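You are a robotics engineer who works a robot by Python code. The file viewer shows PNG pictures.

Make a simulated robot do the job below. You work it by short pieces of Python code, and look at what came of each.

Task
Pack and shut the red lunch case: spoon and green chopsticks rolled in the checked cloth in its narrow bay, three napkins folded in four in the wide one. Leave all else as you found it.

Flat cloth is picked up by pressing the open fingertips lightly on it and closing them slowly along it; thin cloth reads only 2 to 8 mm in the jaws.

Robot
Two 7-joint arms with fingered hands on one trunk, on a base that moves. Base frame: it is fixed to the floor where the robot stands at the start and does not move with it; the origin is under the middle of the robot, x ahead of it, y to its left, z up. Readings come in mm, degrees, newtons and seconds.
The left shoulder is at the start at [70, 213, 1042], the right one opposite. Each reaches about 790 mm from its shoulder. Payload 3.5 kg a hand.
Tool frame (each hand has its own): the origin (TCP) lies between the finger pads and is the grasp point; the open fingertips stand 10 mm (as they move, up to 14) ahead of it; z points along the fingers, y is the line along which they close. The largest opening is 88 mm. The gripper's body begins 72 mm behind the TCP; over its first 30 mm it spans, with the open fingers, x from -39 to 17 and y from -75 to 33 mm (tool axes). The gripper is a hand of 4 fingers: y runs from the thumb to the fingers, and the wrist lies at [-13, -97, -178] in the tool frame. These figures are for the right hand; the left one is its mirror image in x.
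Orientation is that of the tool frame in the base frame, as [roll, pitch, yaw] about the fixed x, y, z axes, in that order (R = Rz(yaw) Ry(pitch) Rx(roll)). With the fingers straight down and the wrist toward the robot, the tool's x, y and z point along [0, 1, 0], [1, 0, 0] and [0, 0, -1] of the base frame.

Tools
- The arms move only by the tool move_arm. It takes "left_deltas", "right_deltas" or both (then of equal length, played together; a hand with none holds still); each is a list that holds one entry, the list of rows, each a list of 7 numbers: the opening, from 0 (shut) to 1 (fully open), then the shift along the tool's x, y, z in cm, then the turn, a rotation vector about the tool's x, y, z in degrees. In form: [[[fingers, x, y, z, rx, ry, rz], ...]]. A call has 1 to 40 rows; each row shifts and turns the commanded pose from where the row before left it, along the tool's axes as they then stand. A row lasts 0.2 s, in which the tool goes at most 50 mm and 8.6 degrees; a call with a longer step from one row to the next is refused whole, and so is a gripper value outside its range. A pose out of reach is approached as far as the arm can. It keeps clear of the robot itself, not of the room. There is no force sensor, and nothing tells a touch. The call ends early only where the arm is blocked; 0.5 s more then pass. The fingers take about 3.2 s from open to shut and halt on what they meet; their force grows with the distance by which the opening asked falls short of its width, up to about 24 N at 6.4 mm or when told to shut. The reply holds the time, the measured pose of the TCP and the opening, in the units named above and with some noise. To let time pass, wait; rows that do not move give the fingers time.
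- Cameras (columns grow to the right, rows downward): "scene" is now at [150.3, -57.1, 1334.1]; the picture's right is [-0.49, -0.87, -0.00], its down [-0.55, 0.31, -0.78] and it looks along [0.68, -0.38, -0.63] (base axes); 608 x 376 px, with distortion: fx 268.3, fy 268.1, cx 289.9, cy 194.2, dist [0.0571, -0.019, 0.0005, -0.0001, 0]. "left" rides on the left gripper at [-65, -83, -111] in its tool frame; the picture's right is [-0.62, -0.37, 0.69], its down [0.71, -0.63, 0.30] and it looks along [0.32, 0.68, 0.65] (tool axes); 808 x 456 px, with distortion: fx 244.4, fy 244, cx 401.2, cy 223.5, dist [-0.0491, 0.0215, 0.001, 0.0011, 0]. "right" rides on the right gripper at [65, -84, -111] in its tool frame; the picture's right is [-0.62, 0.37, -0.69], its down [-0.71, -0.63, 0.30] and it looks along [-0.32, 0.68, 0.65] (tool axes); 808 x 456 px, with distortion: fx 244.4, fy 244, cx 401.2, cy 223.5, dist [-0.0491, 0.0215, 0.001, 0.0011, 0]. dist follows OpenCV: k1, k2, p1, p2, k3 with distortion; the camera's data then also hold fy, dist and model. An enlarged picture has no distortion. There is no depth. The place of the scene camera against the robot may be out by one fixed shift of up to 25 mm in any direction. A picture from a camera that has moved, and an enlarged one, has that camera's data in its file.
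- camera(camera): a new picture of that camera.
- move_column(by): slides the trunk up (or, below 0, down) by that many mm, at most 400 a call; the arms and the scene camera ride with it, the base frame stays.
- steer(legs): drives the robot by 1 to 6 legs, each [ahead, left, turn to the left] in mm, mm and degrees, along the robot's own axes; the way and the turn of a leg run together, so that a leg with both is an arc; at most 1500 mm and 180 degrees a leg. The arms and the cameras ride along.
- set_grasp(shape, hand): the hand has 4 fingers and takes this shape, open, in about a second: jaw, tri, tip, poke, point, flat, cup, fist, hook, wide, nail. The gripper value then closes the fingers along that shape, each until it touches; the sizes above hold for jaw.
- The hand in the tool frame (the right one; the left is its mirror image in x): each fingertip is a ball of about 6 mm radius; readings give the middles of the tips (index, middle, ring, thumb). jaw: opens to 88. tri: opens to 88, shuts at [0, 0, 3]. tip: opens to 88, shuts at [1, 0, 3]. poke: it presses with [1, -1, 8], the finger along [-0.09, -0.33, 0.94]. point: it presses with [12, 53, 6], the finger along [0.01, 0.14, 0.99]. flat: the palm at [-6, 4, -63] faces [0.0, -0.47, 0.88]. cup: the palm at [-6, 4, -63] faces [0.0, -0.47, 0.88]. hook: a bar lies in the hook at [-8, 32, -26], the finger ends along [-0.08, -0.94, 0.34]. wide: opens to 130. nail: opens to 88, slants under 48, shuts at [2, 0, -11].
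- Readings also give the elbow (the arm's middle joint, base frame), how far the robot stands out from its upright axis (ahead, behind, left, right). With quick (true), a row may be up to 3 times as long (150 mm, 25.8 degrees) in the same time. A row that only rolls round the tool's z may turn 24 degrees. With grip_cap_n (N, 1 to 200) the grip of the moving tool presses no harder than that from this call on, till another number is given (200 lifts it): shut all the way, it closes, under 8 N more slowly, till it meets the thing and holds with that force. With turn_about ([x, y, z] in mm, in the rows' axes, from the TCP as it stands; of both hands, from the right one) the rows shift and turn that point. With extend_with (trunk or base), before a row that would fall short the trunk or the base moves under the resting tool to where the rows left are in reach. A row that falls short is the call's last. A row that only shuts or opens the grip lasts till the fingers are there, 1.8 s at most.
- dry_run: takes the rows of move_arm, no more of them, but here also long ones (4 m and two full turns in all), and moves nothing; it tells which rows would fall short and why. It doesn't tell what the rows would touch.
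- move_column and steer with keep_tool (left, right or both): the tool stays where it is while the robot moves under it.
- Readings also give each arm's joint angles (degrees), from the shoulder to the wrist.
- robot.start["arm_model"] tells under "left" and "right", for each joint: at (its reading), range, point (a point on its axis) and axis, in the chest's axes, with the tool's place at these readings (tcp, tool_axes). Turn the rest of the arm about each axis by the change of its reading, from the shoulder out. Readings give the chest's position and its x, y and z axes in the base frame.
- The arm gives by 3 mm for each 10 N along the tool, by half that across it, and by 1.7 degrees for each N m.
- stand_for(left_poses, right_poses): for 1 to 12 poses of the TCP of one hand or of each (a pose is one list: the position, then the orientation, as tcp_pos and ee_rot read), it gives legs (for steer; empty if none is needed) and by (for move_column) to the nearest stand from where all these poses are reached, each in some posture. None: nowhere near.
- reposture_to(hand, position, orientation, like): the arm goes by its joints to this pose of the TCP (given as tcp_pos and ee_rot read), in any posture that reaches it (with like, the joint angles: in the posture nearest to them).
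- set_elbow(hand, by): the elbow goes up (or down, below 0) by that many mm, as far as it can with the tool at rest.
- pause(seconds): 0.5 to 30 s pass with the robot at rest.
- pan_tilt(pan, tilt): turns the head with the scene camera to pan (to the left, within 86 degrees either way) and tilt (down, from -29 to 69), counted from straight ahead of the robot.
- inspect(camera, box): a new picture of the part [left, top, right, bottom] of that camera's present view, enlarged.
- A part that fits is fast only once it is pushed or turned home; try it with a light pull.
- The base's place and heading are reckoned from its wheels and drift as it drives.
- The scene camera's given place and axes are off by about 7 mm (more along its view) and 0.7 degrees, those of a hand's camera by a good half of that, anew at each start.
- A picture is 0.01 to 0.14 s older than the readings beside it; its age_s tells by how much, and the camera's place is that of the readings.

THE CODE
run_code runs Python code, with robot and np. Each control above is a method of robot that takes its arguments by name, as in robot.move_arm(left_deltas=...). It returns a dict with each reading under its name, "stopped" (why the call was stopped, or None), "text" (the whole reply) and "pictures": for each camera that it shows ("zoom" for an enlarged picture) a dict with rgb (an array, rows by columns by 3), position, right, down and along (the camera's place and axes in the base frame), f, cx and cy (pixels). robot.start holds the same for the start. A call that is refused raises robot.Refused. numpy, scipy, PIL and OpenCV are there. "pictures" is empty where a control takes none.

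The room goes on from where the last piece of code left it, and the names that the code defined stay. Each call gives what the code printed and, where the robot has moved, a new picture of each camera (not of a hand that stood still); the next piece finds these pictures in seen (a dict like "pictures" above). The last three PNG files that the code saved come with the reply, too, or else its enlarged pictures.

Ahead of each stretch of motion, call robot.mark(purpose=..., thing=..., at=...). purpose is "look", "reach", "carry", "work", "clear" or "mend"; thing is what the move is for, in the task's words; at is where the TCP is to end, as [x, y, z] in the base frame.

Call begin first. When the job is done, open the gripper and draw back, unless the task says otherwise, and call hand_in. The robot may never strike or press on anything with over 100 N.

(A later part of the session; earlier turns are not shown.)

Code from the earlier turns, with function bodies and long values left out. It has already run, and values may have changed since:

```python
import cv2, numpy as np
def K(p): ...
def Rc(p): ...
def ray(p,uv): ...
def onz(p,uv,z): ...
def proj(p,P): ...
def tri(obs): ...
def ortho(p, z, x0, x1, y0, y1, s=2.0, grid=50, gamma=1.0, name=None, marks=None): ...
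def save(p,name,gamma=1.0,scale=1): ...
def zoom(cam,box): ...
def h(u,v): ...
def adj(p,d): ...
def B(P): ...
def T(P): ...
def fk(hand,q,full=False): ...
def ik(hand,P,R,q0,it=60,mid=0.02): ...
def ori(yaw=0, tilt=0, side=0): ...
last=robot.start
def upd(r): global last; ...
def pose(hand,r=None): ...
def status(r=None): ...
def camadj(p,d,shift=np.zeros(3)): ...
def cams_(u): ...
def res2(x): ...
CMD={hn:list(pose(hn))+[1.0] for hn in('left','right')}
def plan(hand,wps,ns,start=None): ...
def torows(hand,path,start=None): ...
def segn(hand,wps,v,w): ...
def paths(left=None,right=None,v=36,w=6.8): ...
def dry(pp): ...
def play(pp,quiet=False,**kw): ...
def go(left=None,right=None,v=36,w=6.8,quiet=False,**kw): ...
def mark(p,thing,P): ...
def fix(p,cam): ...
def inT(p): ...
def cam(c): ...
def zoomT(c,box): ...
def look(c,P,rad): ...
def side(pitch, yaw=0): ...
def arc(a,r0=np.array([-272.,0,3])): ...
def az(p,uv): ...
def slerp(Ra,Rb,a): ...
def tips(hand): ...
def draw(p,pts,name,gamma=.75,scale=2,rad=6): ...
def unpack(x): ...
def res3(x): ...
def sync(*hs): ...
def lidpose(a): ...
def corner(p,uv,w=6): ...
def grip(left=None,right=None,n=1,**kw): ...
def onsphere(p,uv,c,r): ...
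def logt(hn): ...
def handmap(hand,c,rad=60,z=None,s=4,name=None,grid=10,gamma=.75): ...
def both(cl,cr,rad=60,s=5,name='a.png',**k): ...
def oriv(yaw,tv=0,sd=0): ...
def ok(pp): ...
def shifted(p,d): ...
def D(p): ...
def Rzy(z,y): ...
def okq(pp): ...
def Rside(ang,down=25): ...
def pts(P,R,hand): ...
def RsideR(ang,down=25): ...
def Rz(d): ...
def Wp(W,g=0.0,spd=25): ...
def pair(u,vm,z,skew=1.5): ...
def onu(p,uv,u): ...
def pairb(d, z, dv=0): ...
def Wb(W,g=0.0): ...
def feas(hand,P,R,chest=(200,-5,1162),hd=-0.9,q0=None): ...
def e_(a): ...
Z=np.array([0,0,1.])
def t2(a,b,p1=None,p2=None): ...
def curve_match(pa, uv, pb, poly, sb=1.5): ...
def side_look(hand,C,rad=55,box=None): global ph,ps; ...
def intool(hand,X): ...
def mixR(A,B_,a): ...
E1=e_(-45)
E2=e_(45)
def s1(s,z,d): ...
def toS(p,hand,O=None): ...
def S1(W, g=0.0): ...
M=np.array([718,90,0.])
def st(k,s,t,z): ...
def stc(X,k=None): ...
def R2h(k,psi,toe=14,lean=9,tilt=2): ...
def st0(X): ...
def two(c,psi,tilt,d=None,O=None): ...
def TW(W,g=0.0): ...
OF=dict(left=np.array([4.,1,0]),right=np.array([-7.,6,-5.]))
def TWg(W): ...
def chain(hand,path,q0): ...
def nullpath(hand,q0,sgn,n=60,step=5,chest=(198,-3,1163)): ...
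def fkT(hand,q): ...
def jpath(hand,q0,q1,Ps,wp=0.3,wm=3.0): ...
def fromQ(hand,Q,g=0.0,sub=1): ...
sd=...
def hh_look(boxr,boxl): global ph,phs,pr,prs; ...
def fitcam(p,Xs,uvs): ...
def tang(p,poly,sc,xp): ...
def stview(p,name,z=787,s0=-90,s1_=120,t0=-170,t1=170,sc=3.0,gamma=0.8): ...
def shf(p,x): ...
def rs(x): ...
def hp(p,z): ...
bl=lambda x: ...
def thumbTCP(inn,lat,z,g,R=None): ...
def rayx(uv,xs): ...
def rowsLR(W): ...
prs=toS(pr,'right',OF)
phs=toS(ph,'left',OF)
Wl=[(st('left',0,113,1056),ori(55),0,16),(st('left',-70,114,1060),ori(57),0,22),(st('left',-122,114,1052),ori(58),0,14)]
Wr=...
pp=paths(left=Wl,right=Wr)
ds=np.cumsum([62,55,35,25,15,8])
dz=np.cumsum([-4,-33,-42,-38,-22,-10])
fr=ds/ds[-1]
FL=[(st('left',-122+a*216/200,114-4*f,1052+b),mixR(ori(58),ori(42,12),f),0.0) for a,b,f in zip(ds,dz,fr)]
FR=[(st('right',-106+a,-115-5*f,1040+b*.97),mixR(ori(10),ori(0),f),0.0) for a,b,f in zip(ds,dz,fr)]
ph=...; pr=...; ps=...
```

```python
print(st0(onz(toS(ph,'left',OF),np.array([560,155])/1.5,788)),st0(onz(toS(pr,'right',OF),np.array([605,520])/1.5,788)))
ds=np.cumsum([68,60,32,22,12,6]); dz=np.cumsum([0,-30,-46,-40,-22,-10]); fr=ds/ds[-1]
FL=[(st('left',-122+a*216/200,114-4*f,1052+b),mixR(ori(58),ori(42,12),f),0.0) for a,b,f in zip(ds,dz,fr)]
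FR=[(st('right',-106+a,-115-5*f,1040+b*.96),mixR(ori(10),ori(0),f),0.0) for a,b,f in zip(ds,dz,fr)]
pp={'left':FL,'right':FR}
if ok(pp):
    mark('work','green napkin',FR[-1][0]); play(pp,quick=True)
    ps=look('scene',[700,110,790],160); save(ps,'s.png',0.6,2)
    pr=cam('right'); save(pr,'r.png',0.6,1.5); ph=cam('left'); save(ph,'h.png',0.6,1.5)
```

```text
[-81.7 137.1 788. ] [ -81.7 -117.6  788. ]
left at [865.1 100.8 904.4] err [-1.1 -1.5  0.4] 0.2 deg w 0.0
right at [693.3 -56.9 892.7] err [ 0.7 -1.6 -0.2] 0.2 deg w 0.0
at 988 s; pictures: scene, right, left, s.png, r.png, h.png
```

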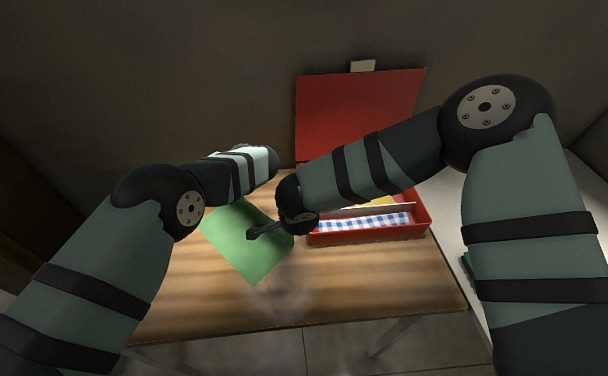

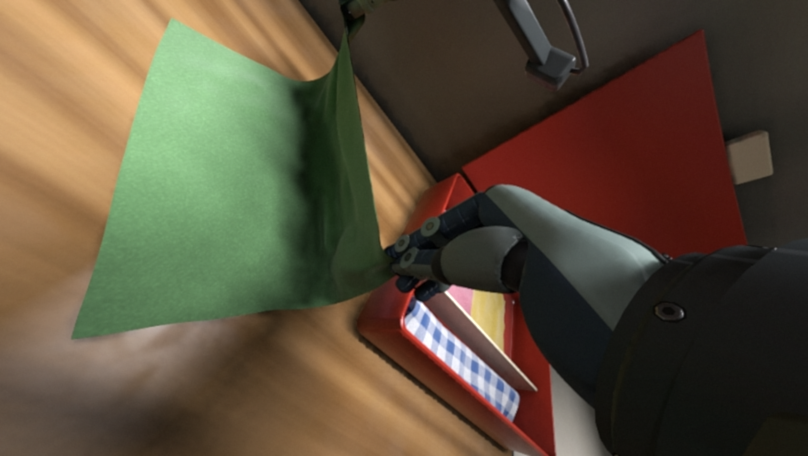

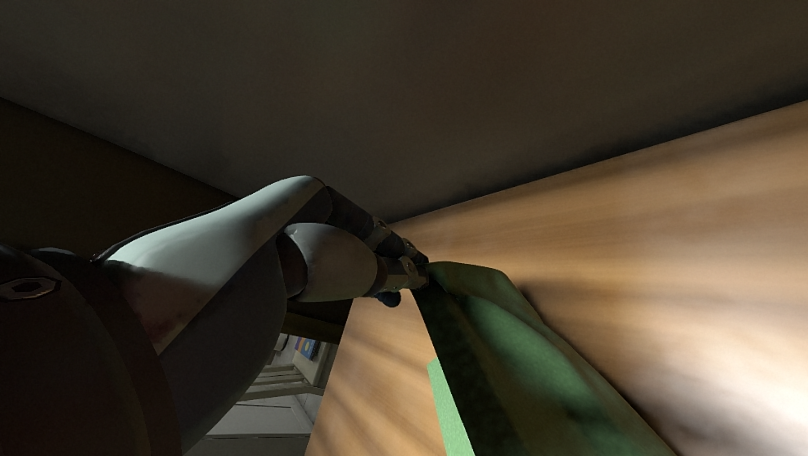

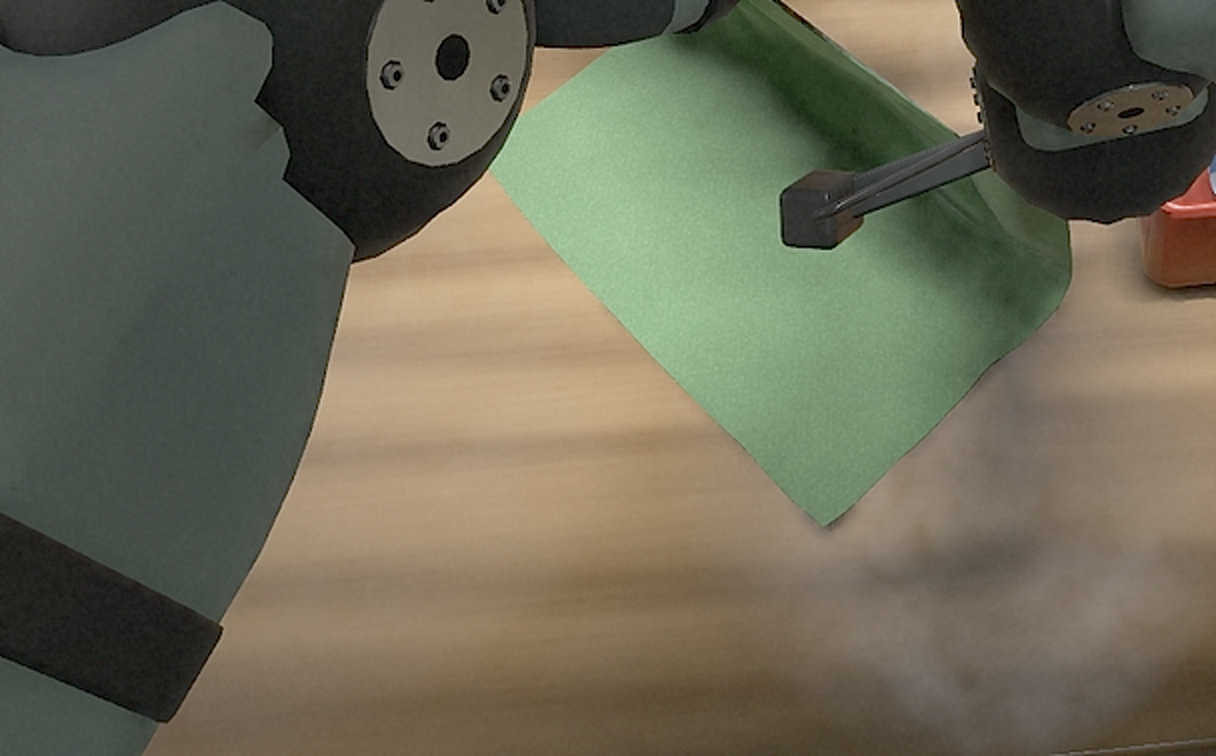

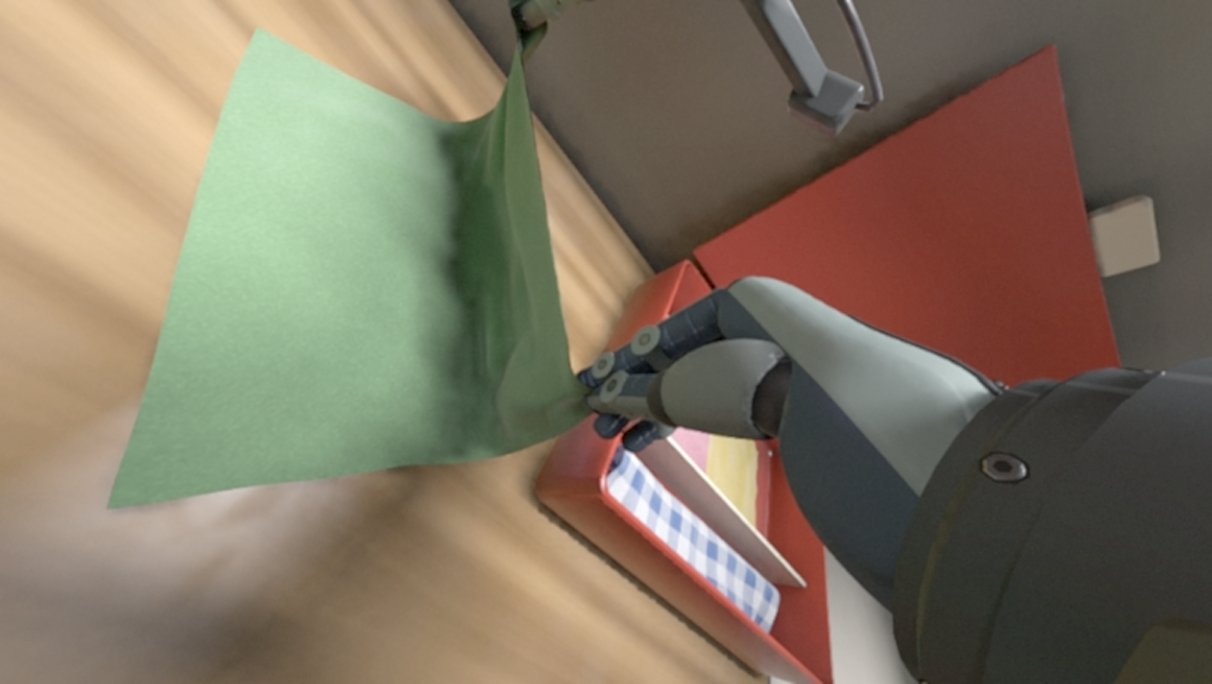

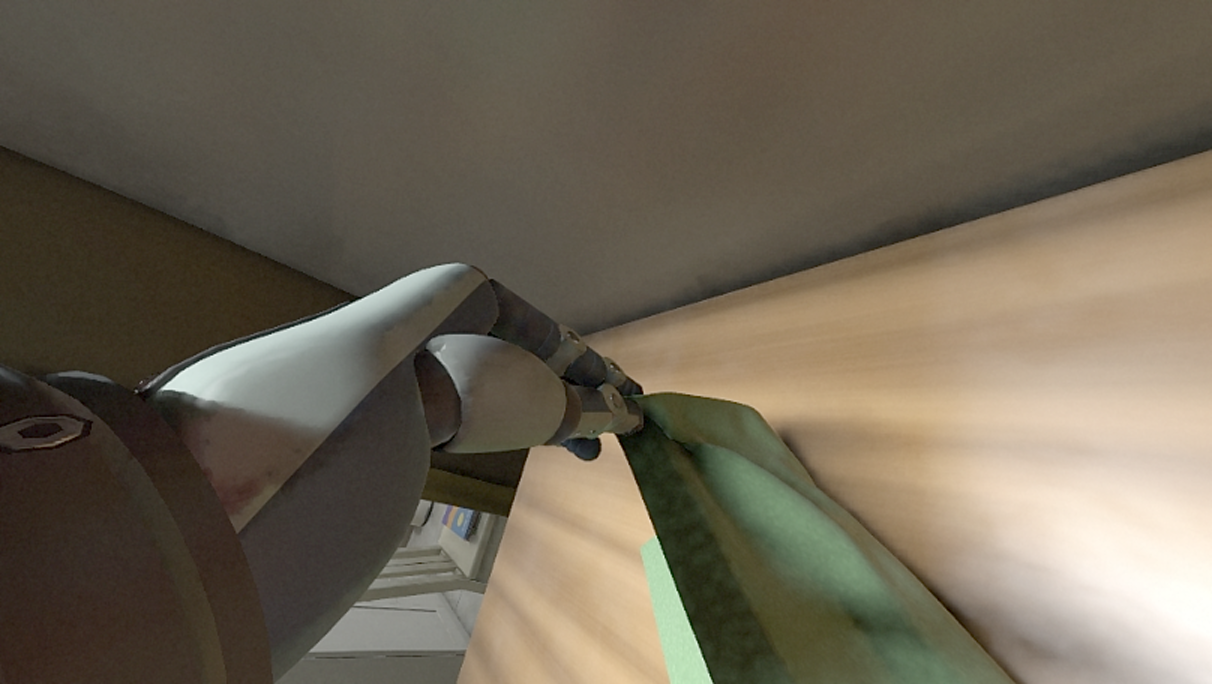

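```python
prs=toS(pr,'right',OF); phs=toS(ph,'left',OF)
print('R',st0(onz(ps,h(826,527),785)),st0(onz(prs,np.array([108,507])/1.5,785)))
print('L',st0(onz(prs,np.array([257,29])/1.5,785)),st0(onz(phs,np.array([640,548])/1.5,785)))
print('near edge',[st0(onz(ps,h(*x),785)) for x in [(490,170),(600,300),(720,425)]])
print('left edge',[st0(onz(ps,h(*x),785)) for x in [(522,115),(620,47)]],'right edge',[st0(onz(ps,h(*x),786)) for x in [(920,442),(1000,360)]])
print(st0(pose('left')[0]-OF['left']),st0(pose('right')[0]-OF['right']))
```

```text
R [ -43.1 -123.2  785. ] [ -43.7 -126.1  785. ]
L [-18.4 129.9 785. ] [-16.9 133.8 785. ]
near edge [array([-20. , 119.8, 785. ]), array([-32.7,  26.9, 785. ]), array([-39.9, -57.8, 785. ])]
left edge [array([  9.9, 132.8, 785. ]), array([ 67.6, 127.1, 785. ])] right edge [array([   7.8, -129.1,  786. ]), array([  57.5, -131.1,  786. ])]
[ 94.3 108.1 904.4] [  95.6 -120.6  897.7]
at 988 s; pictures: none, as the robot has not moved
```

```python
Wl=[(st('left',62,110,886),ori(43,7),0,18),(st('left',22,112,850),ori(42,0),0,18),(st('left',-10,114,804),ori(41,-8),0,14)]
Wr=[(st('right',52,-118,880),ori(0),0,18),(st('right',8,-116,847),ori(0,2),0,18),(st('right',-24.5,-114,803),ori(-2,4),0,14)]
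pp=paths(left=Wl,right=Wr)
if ok(pp):
    mark('work','green napkin',Wr[-1][0]); play(pp)
    a=cam('left'); save(a,'h.png',0.6,1.5)
    b=cam('right'); save(b,'r.png',0.6,1.5)
    ps=look('scene',[740,70,783],150); save(ps,'s.png',0.7,2)
```

```text
left at [794.4 178.9 803.8] err [-1.1  0.2 -0.2] 0.1 deg w 0.0
right at [613.5  33.2 797.9] err [ 0.5  0.5 -0.1] 0.2 deg w 0.0
at 994 s; pictures: scene, right, left, h.png, r.png, s.png
```

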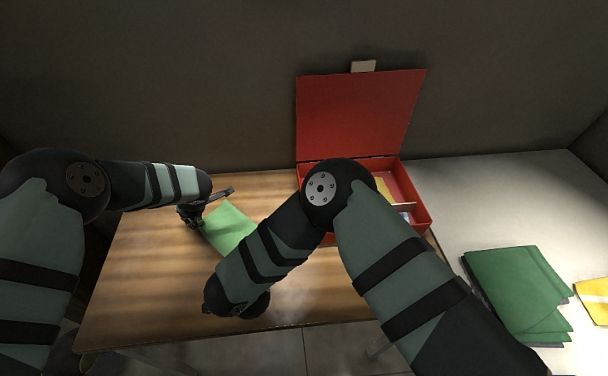

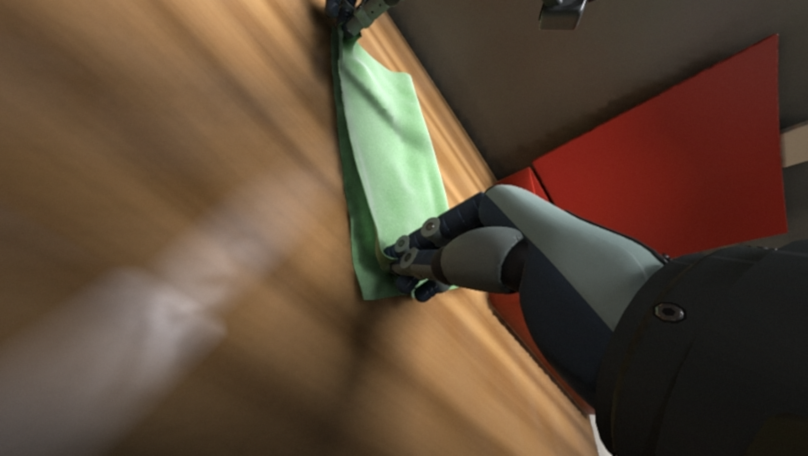

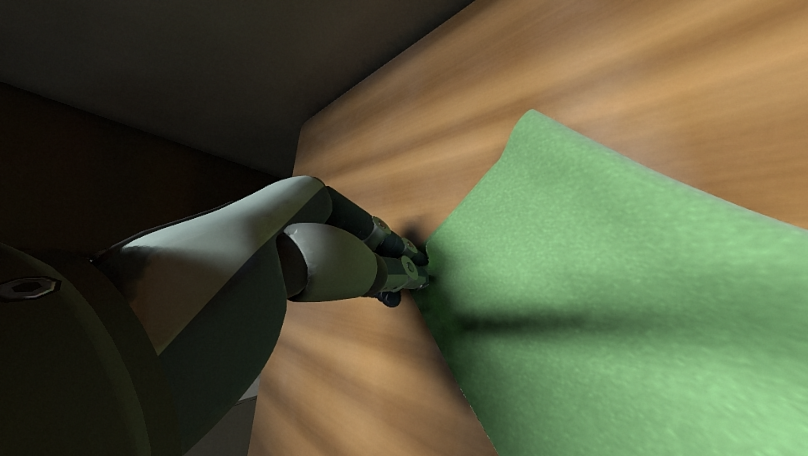

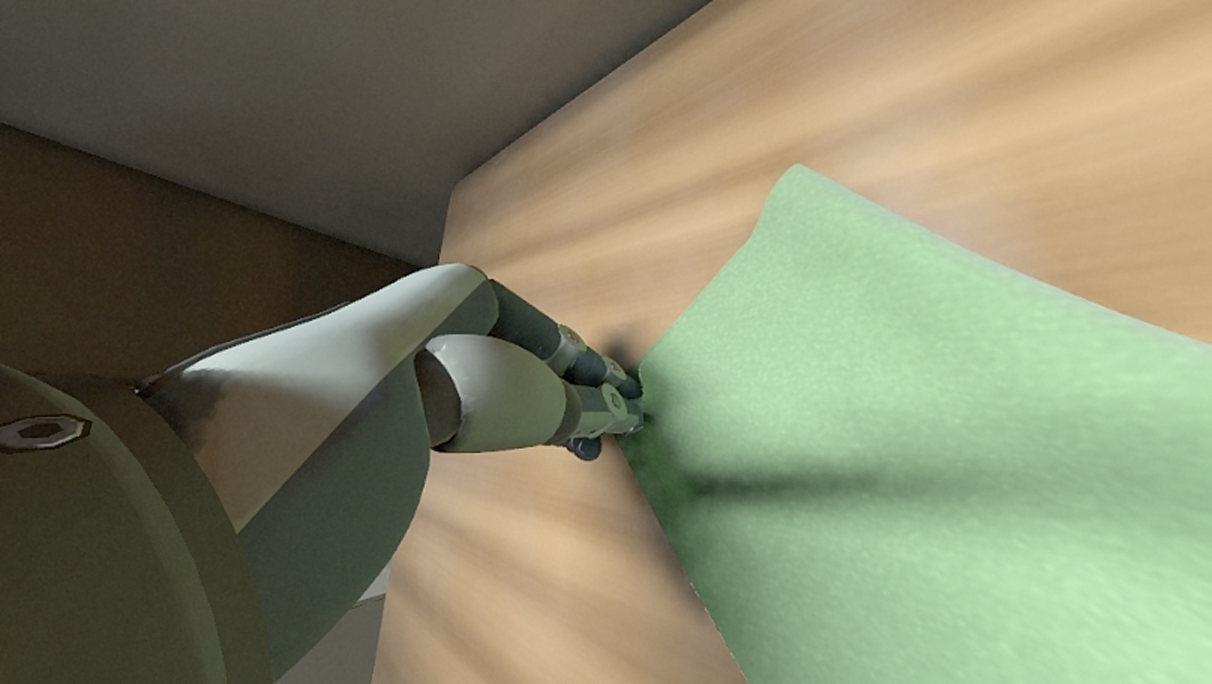

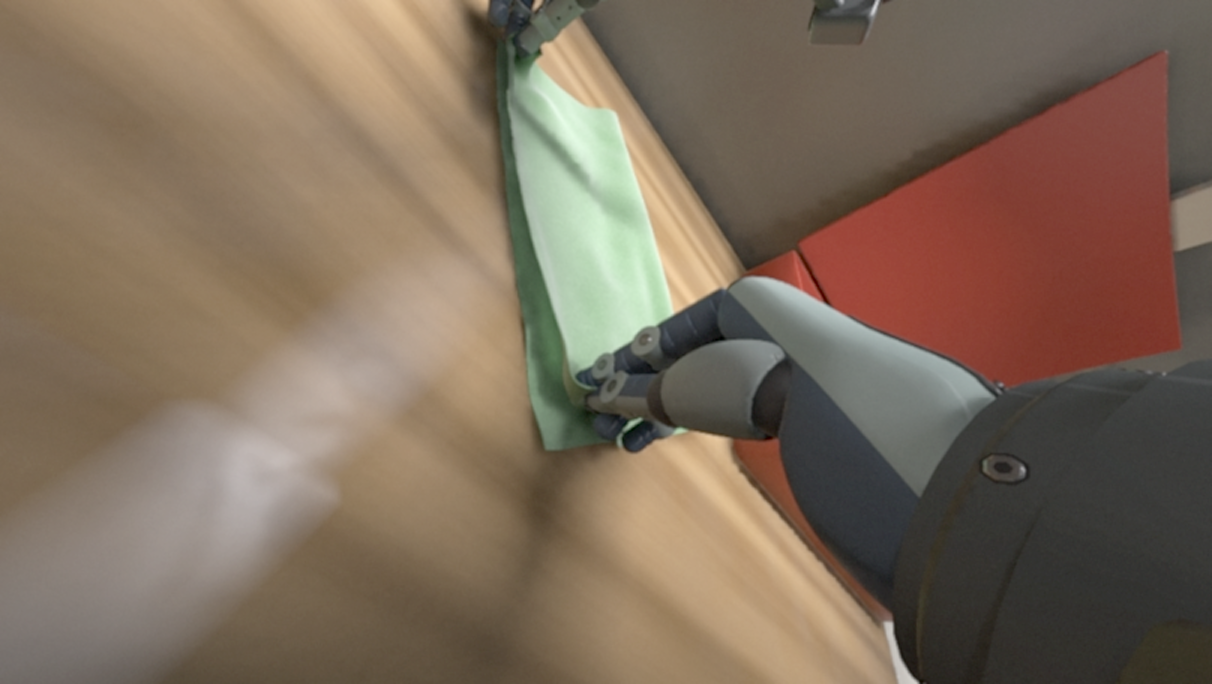

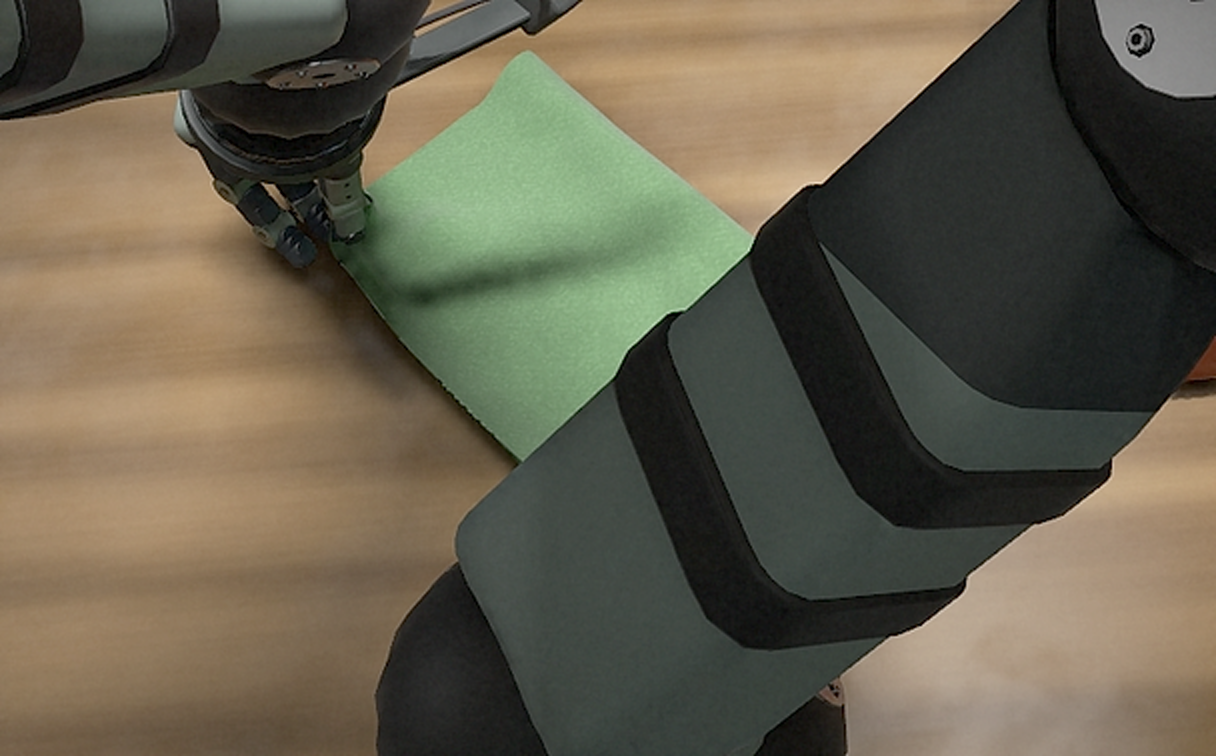

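```python
Pl,Rl_,_=CMD['left']; Pr,Rr_,_=CMD['right']
HL,HR=R2h('left',40,14,10,-0.5),R2h('right',40,14,10,-0.5); dl=e_(45); dr=e_(150)
Wl=[(Pl+15*dl,Rl_,0.3,None,4),(Pl+28*dl+6*Z,Rl_,0.32,None,2),(Pl+24*dl+50*Z,mixR(Rl_,HL,.2),0.36,20),(st('left',-13,2,855),HL,0.45,24)]
Wr=[(Pr+17*dr,Rr_,0.3,None,4),(Pr+28*dr+7*Z,Rr_,0.32,None,2),(Pr+20*dr+50*Z+8*E2,mixR(Rr_,HR,.2),0.36,20),(st('right',80,-5.5,860),HR,0.5,24)]
pp=paths(left=Wl,right=Wr); print(len(pp['left']))
if ok(pp):
    mark('clear','green napkin',Wr[2][0]); n1=9
    play({k:v[:n1] for k,v in pp.items()},quiet=True)
    mark('reach','green napkin middle',Wl[-1][0]); play({k:v[n1:] for k,v in pp.items()})
    kw=dict(s0=-70,s1_=140)
    stview(toS(cam('left'),'left',OF),'h.png',**kw); stview(toS(cam('right'),'right',OF),'r.png',**kw); stview(look('scene',[740,70,783],150),'s.png',**kw)
```

```text
16
left at [713.5 102.2 854.9] err [-0.8  0.6 -0.1] 0.2 deg w 38.6
right at [764.5  35.9 854.6] err [ 0.8  0.4 -0.4] 0.2 deg w 42.9
at 999 s; pictures: scene, right, left, h.png, r.png, s.png
```

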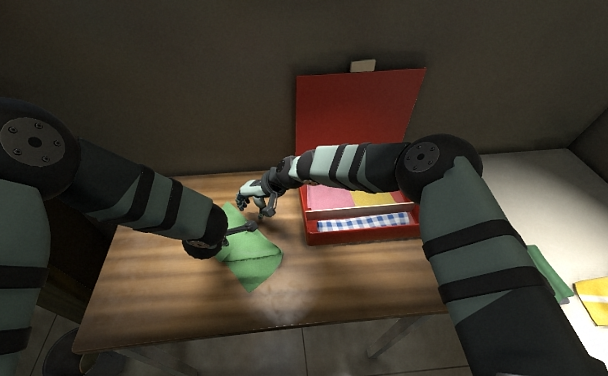

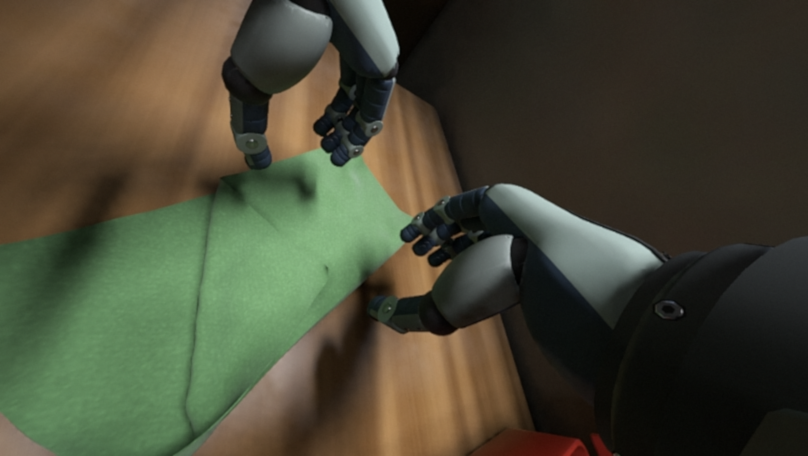

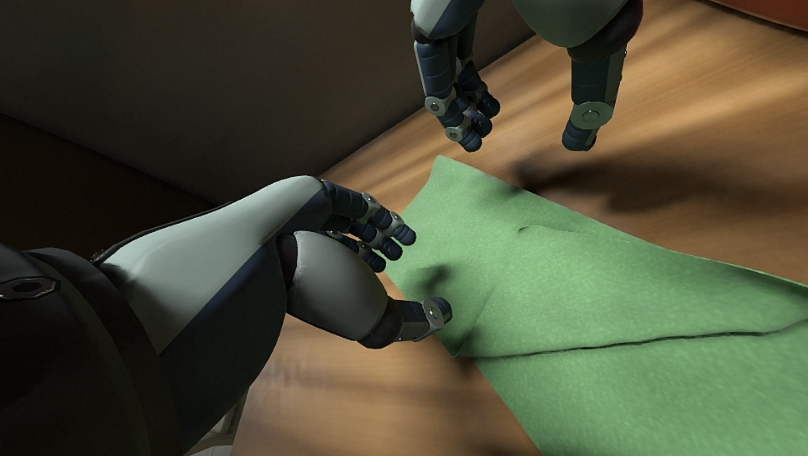

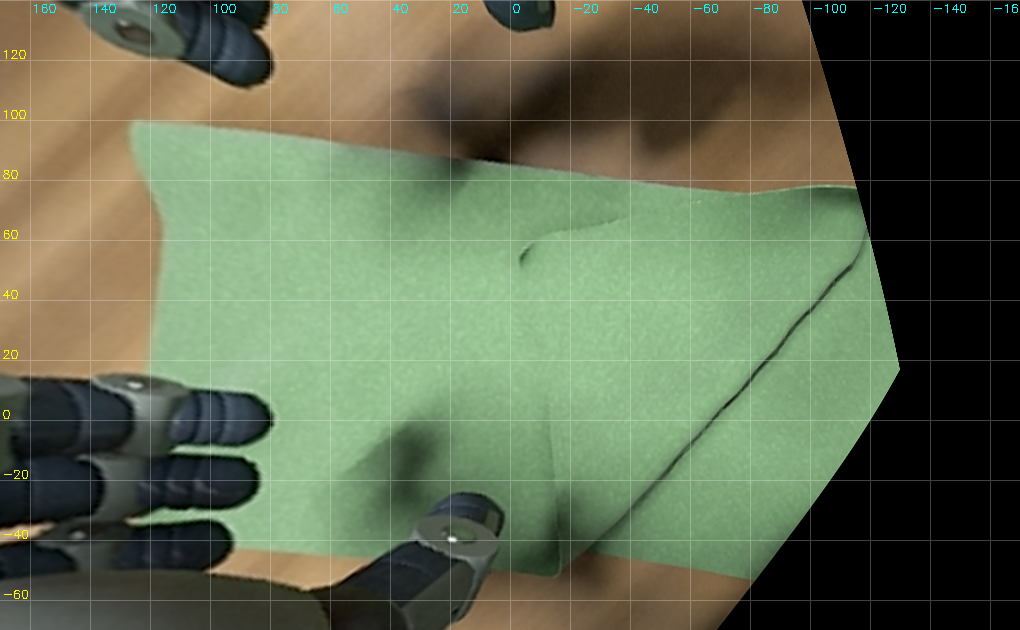

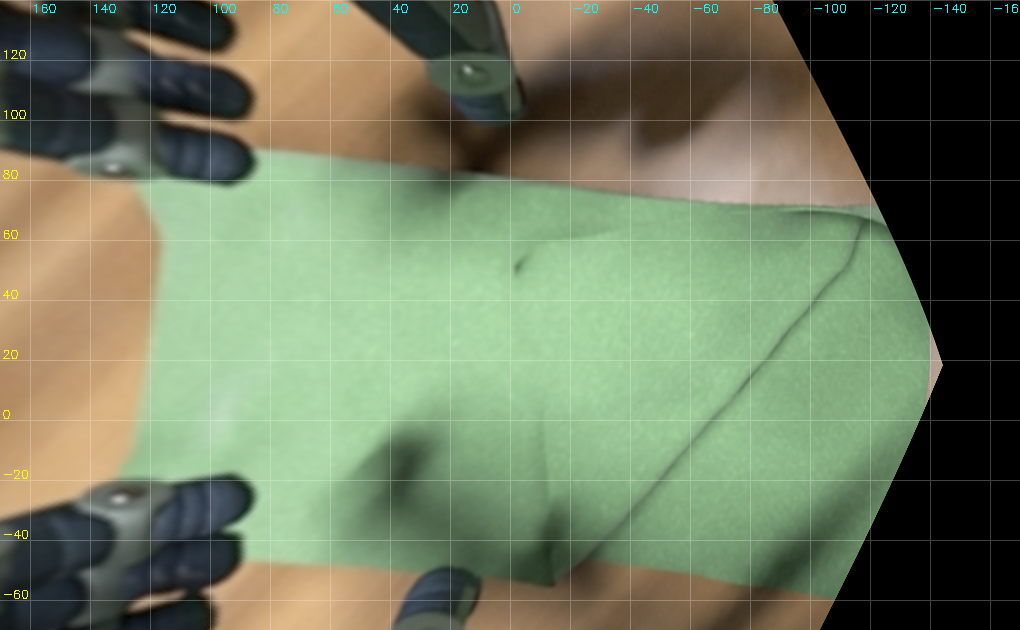

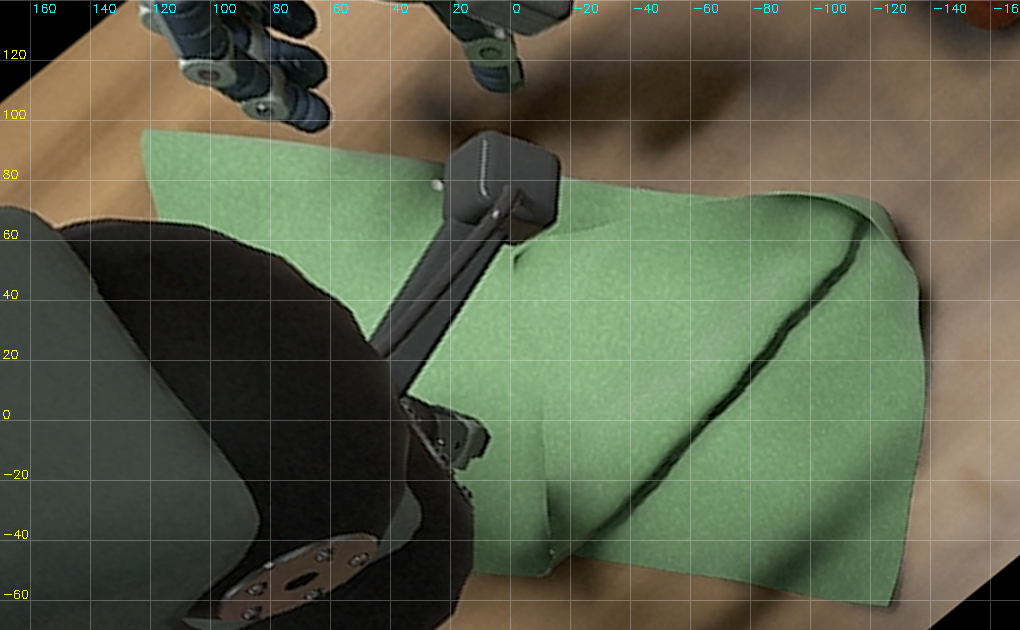

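```python
Xd=M+52*E1-3*E2+789*Z
a=look('left',Xd+OF['left'],35); save(a,'h.png',0.6,1.5); b=look('right',Xd+OF['right'],35); save(b,'r.png',0.6,1.5)
ps=look('scene',M+20*E1-60*E2+787*Z,70); save(ps,'s.png',0.6,2); print(last['right_fingertips'])
```

```text
[[4.8, 28.2, 4.5], [-10.4, 28.4, 2.7], [-24.5, 27.5, -0.3], [-2.0, -28.3, 3.1]]
at 999 s; pictures: h.png, r.png, s.png
```

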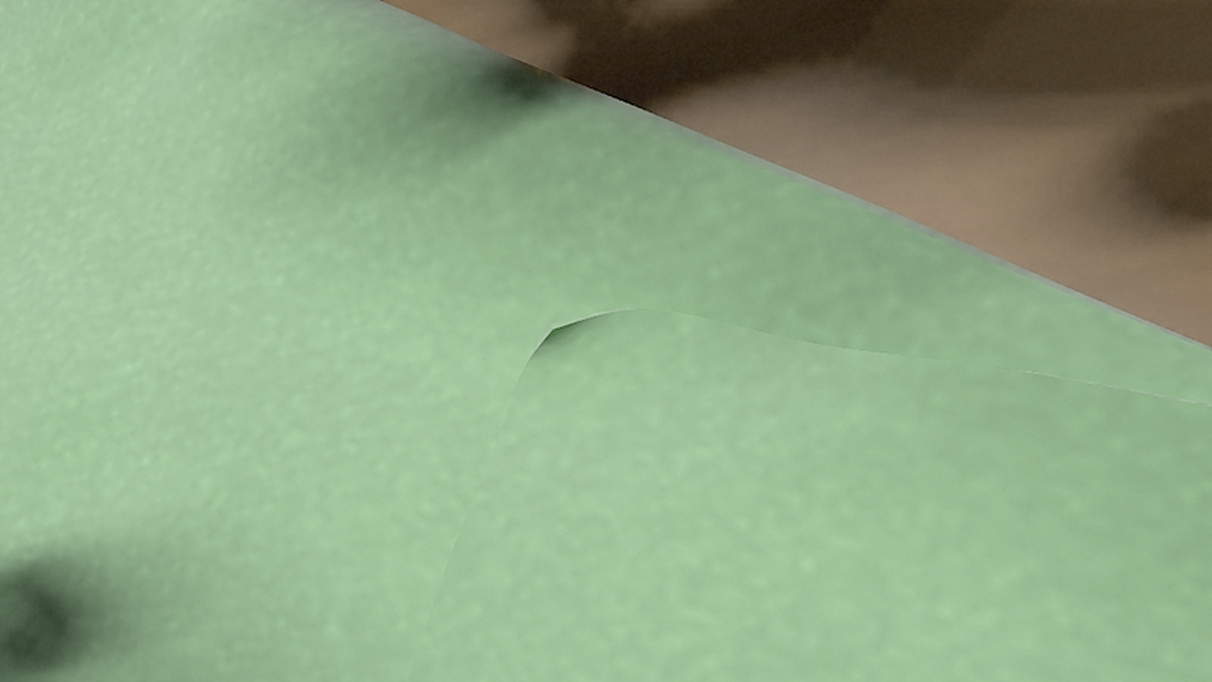

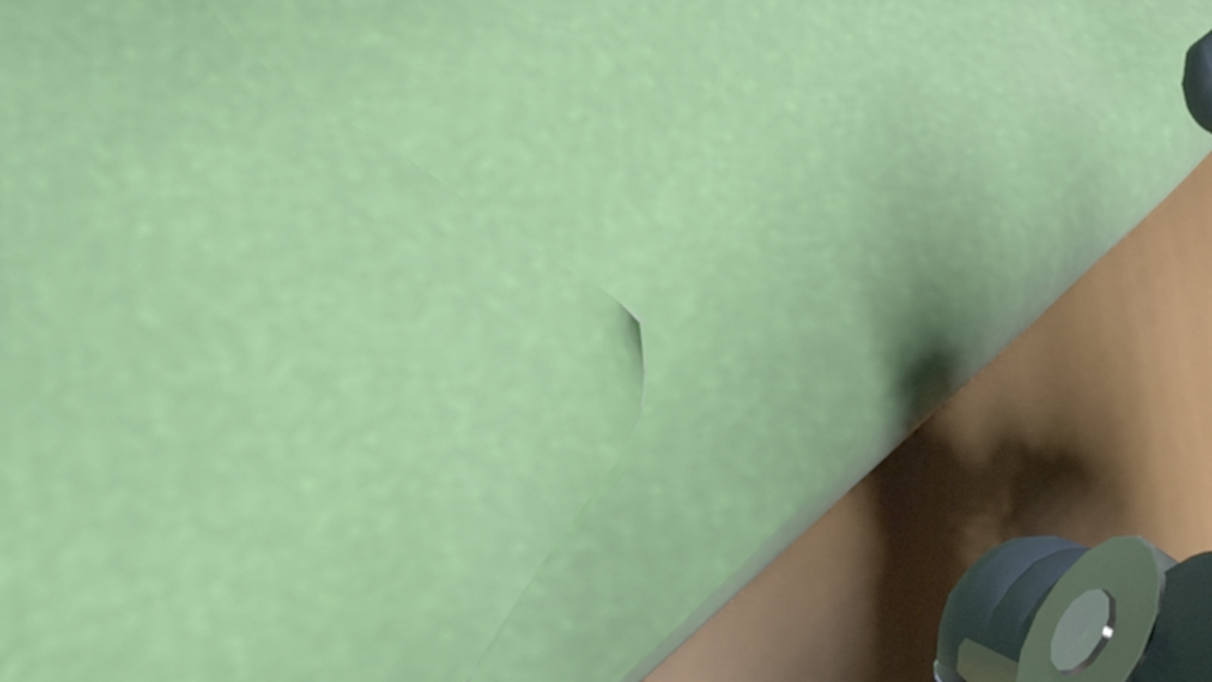

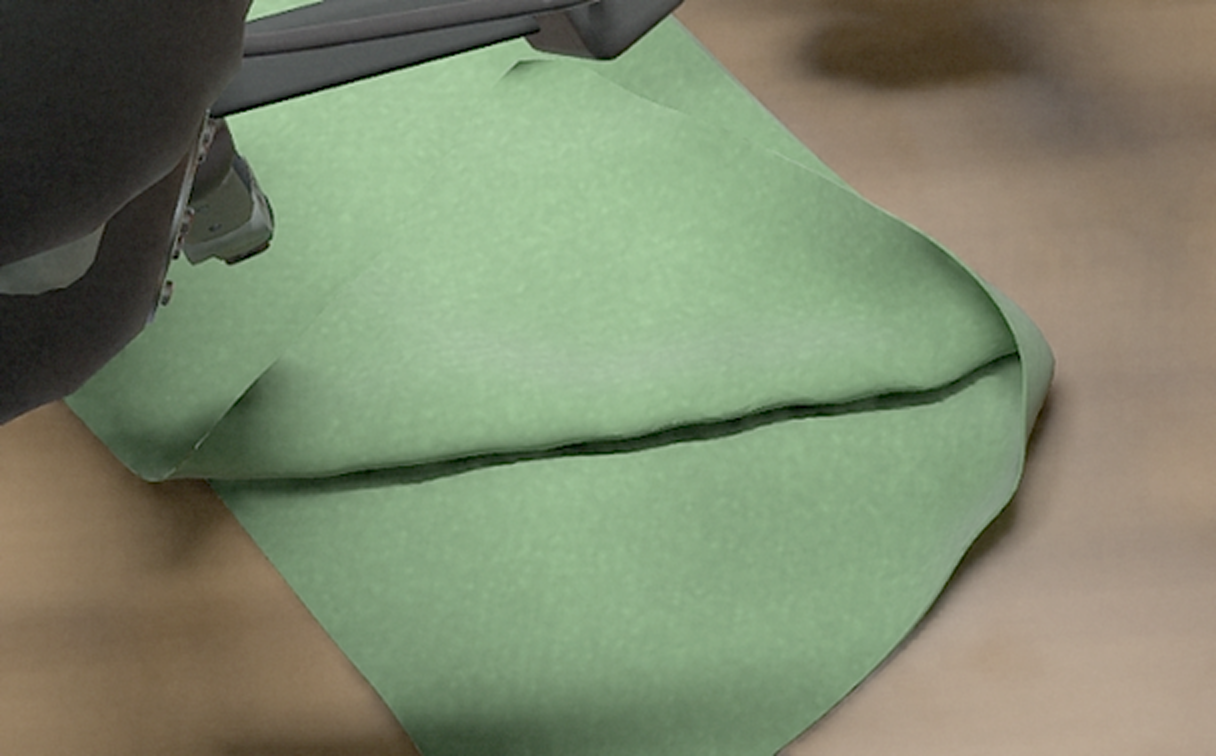

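```python
as_=toS(a,'left',OF); bs=toS(b,'right',OF)
X,e=t2((520,62),(552,330),ps,as_); print(st0(X),e); X2,e=t2((520,62),(640,322),ps,bs); print(st0(X2),e)
print(st0(onz(bs,np.array([640,322])/1.5,792)))
Cd=onz(bs,np.array([640,322])/1.5,792); Rf=ori(20); yf=Rf[:,1]; xf=Rf[:,0]
g0=0.29; half=44*g0+6.3
Pth=Cd-29*yf+2*xf; Pth[2]=0
PF0=Pth+half*yf+OF['right']*[1,1,0]+[0,0,788.3]; PF1=Pth+7.5*yf+OF['right']*[1,1,0]+[0,0,788.3]
for yl,sd,tt in [(0,-15,80),(-20,-10,80),(-35,-8,78),(-50,0,78),(-60,0,85)]:
    Ra=ori(yl,0,sd); PA=st('left',45,tt,790.5)
    pp=paths(left=[(PA+35*Z,Ra,0.4,22),(PA,Ra,0.4,9)],right=[(PF0+35*Z,Rf,g0,22),(PF0,Rf,g0,9)])
    print(yl,sd,tt,len(pp['left']),ok(pp))
```

```text
[ 48.9 -11.2 803.8] [0.9, 0.9]
[ 50.7  -6.8 796.8] [0.2, 0.2]
[ 50.9  -3.9 792. ]
0 -15 80 10 True
-20 -10 80 12 True
-35 -8 78 14 True
-50 0 78 17 True
-60 0 85 19 True
at 999 s; pictures: scene
```

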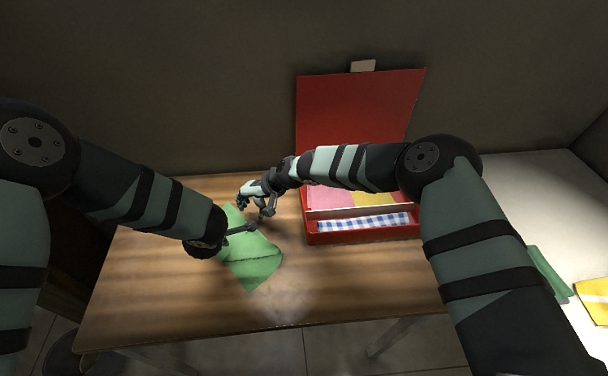

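```python
Ra=ori(-20,0,-10); PA=st('left',45,78,790.5)
pp=paths(left=[(PA+35*Z,Ra,0.4,22),(PA,Ra,0.4,9)],right=[(PF0+35*Z,Rf,g0,22),(PF0,Rf,g0,9)])
mark('mend','green napkin corner',PF0); play(pp)
b=zoomT('right',[320,200,500,350]); save(b,'r.png',0.6,1.5); a=cam('left'); save(a,'h.png',0.6,1.5)
```

```text
left at [809.5 114.7 793.6] err [0.6 0.4 3.1] 0.7 deg w 35.9
right at [735.1  56.2 788.7] err [0.9 0.5 0.4] 0.2 deg w 26.1
at 1002 s; pictures: scene, right, left, r.png, h.png
```

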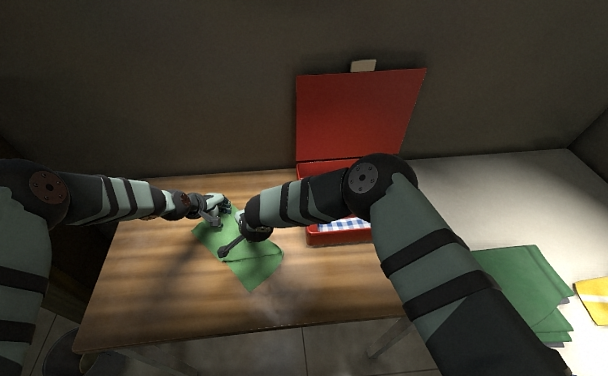

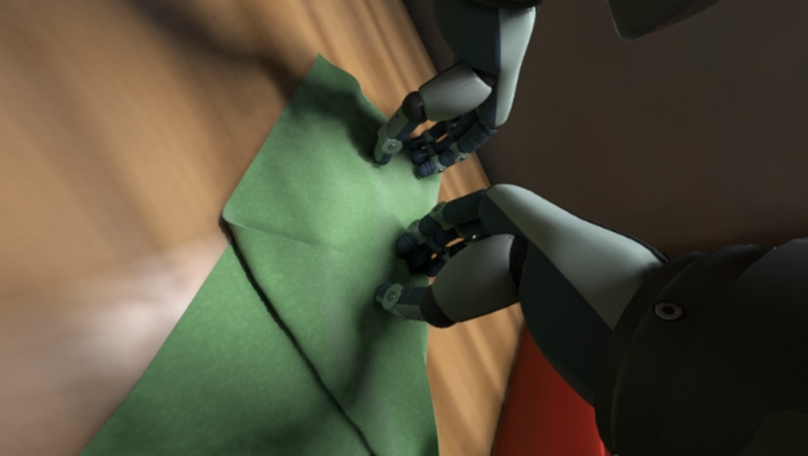

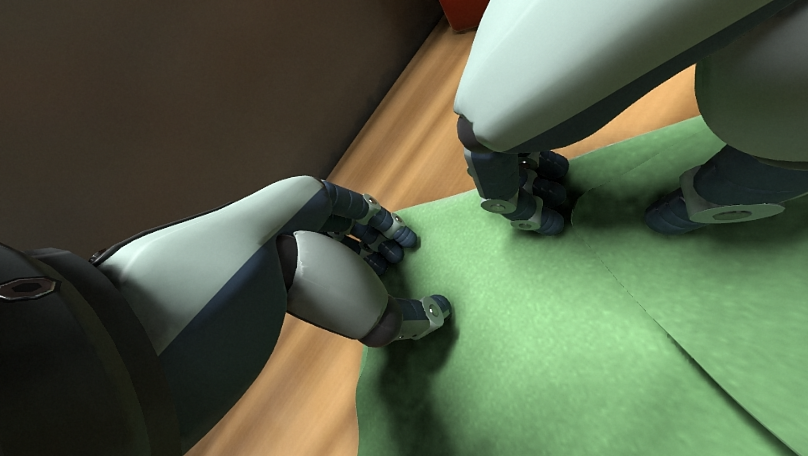

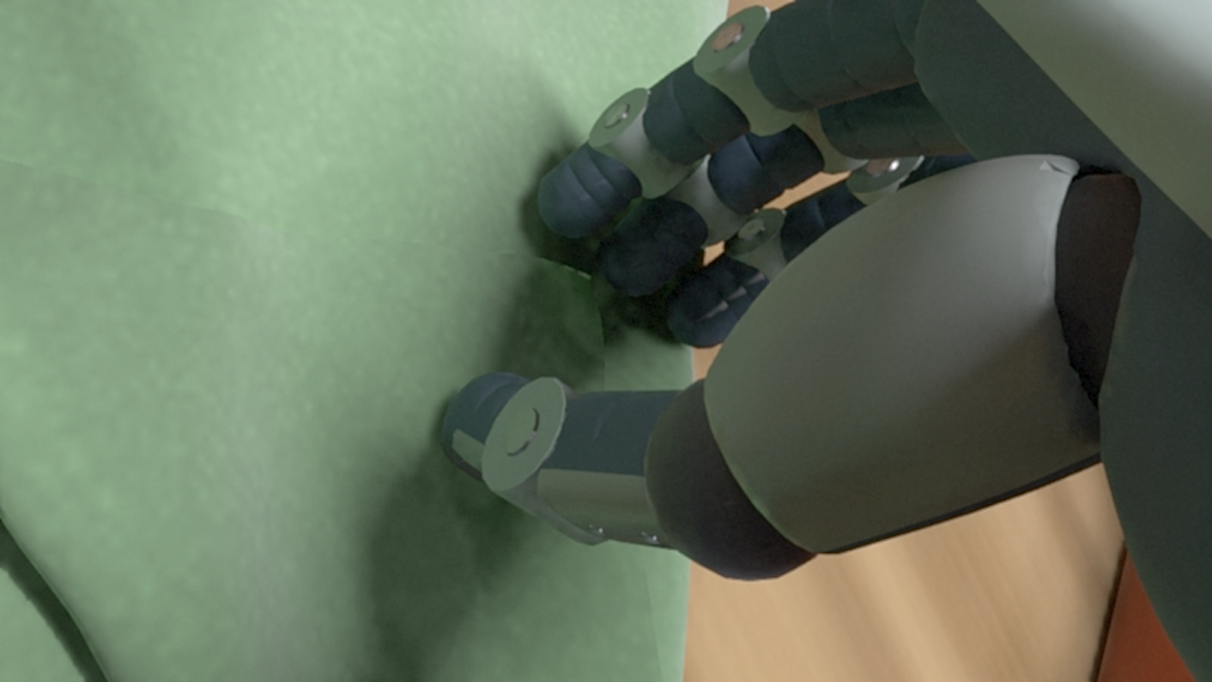

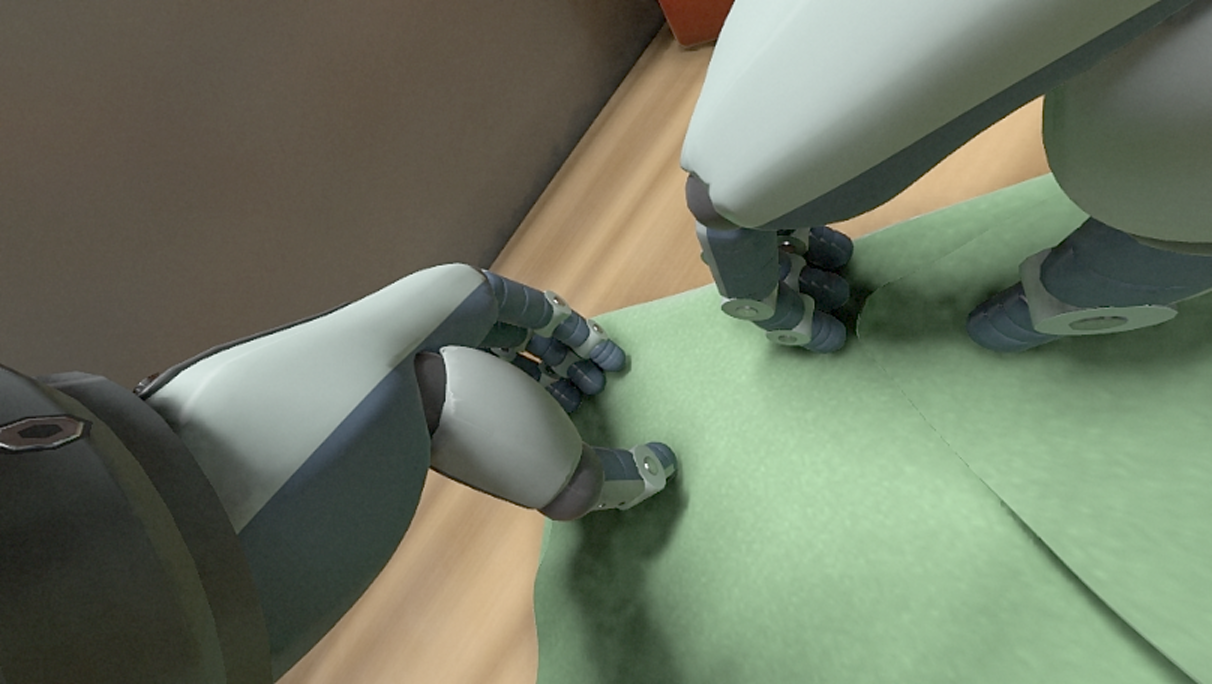

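```python
dzp=np.array([0,0,-0.8])
rows=[(PF0+dzp,Rf,g0)]+[(PF0+dzp+(PF1-PF0)*(i+1)/8,Rf,g0*(1-(i+1)/8)) for i in range(8)]+[(PF1+dzp,Rf,0.0)]*2
play({'right':rows},grip_cap_n=10)
b=zoomT('right',[320,200,500,350]); save(b,'r0.png',0.6,1.5)
go(right=[(PF1+14*Z-4*yf,Rf,0.0,6)])
b=zoomT('right',[300,190,500,370]); save(b,'r.png',0.6,1.5); a=zoomT('left',[500,140,780,340]); save(a,'h.png',0.6,1.5)
```

```text
right at [724.4  51.6 788.2] err [ 1.1 -0.1  0.7] 0.2 deg w 1.2
right at [720.9  50.3 802.7] err [ 1.4 -0.1  0.4] 0.2 deg w 0.4
at 1006 s; pictures: scene, right, r0.png, r.png, h.png
```

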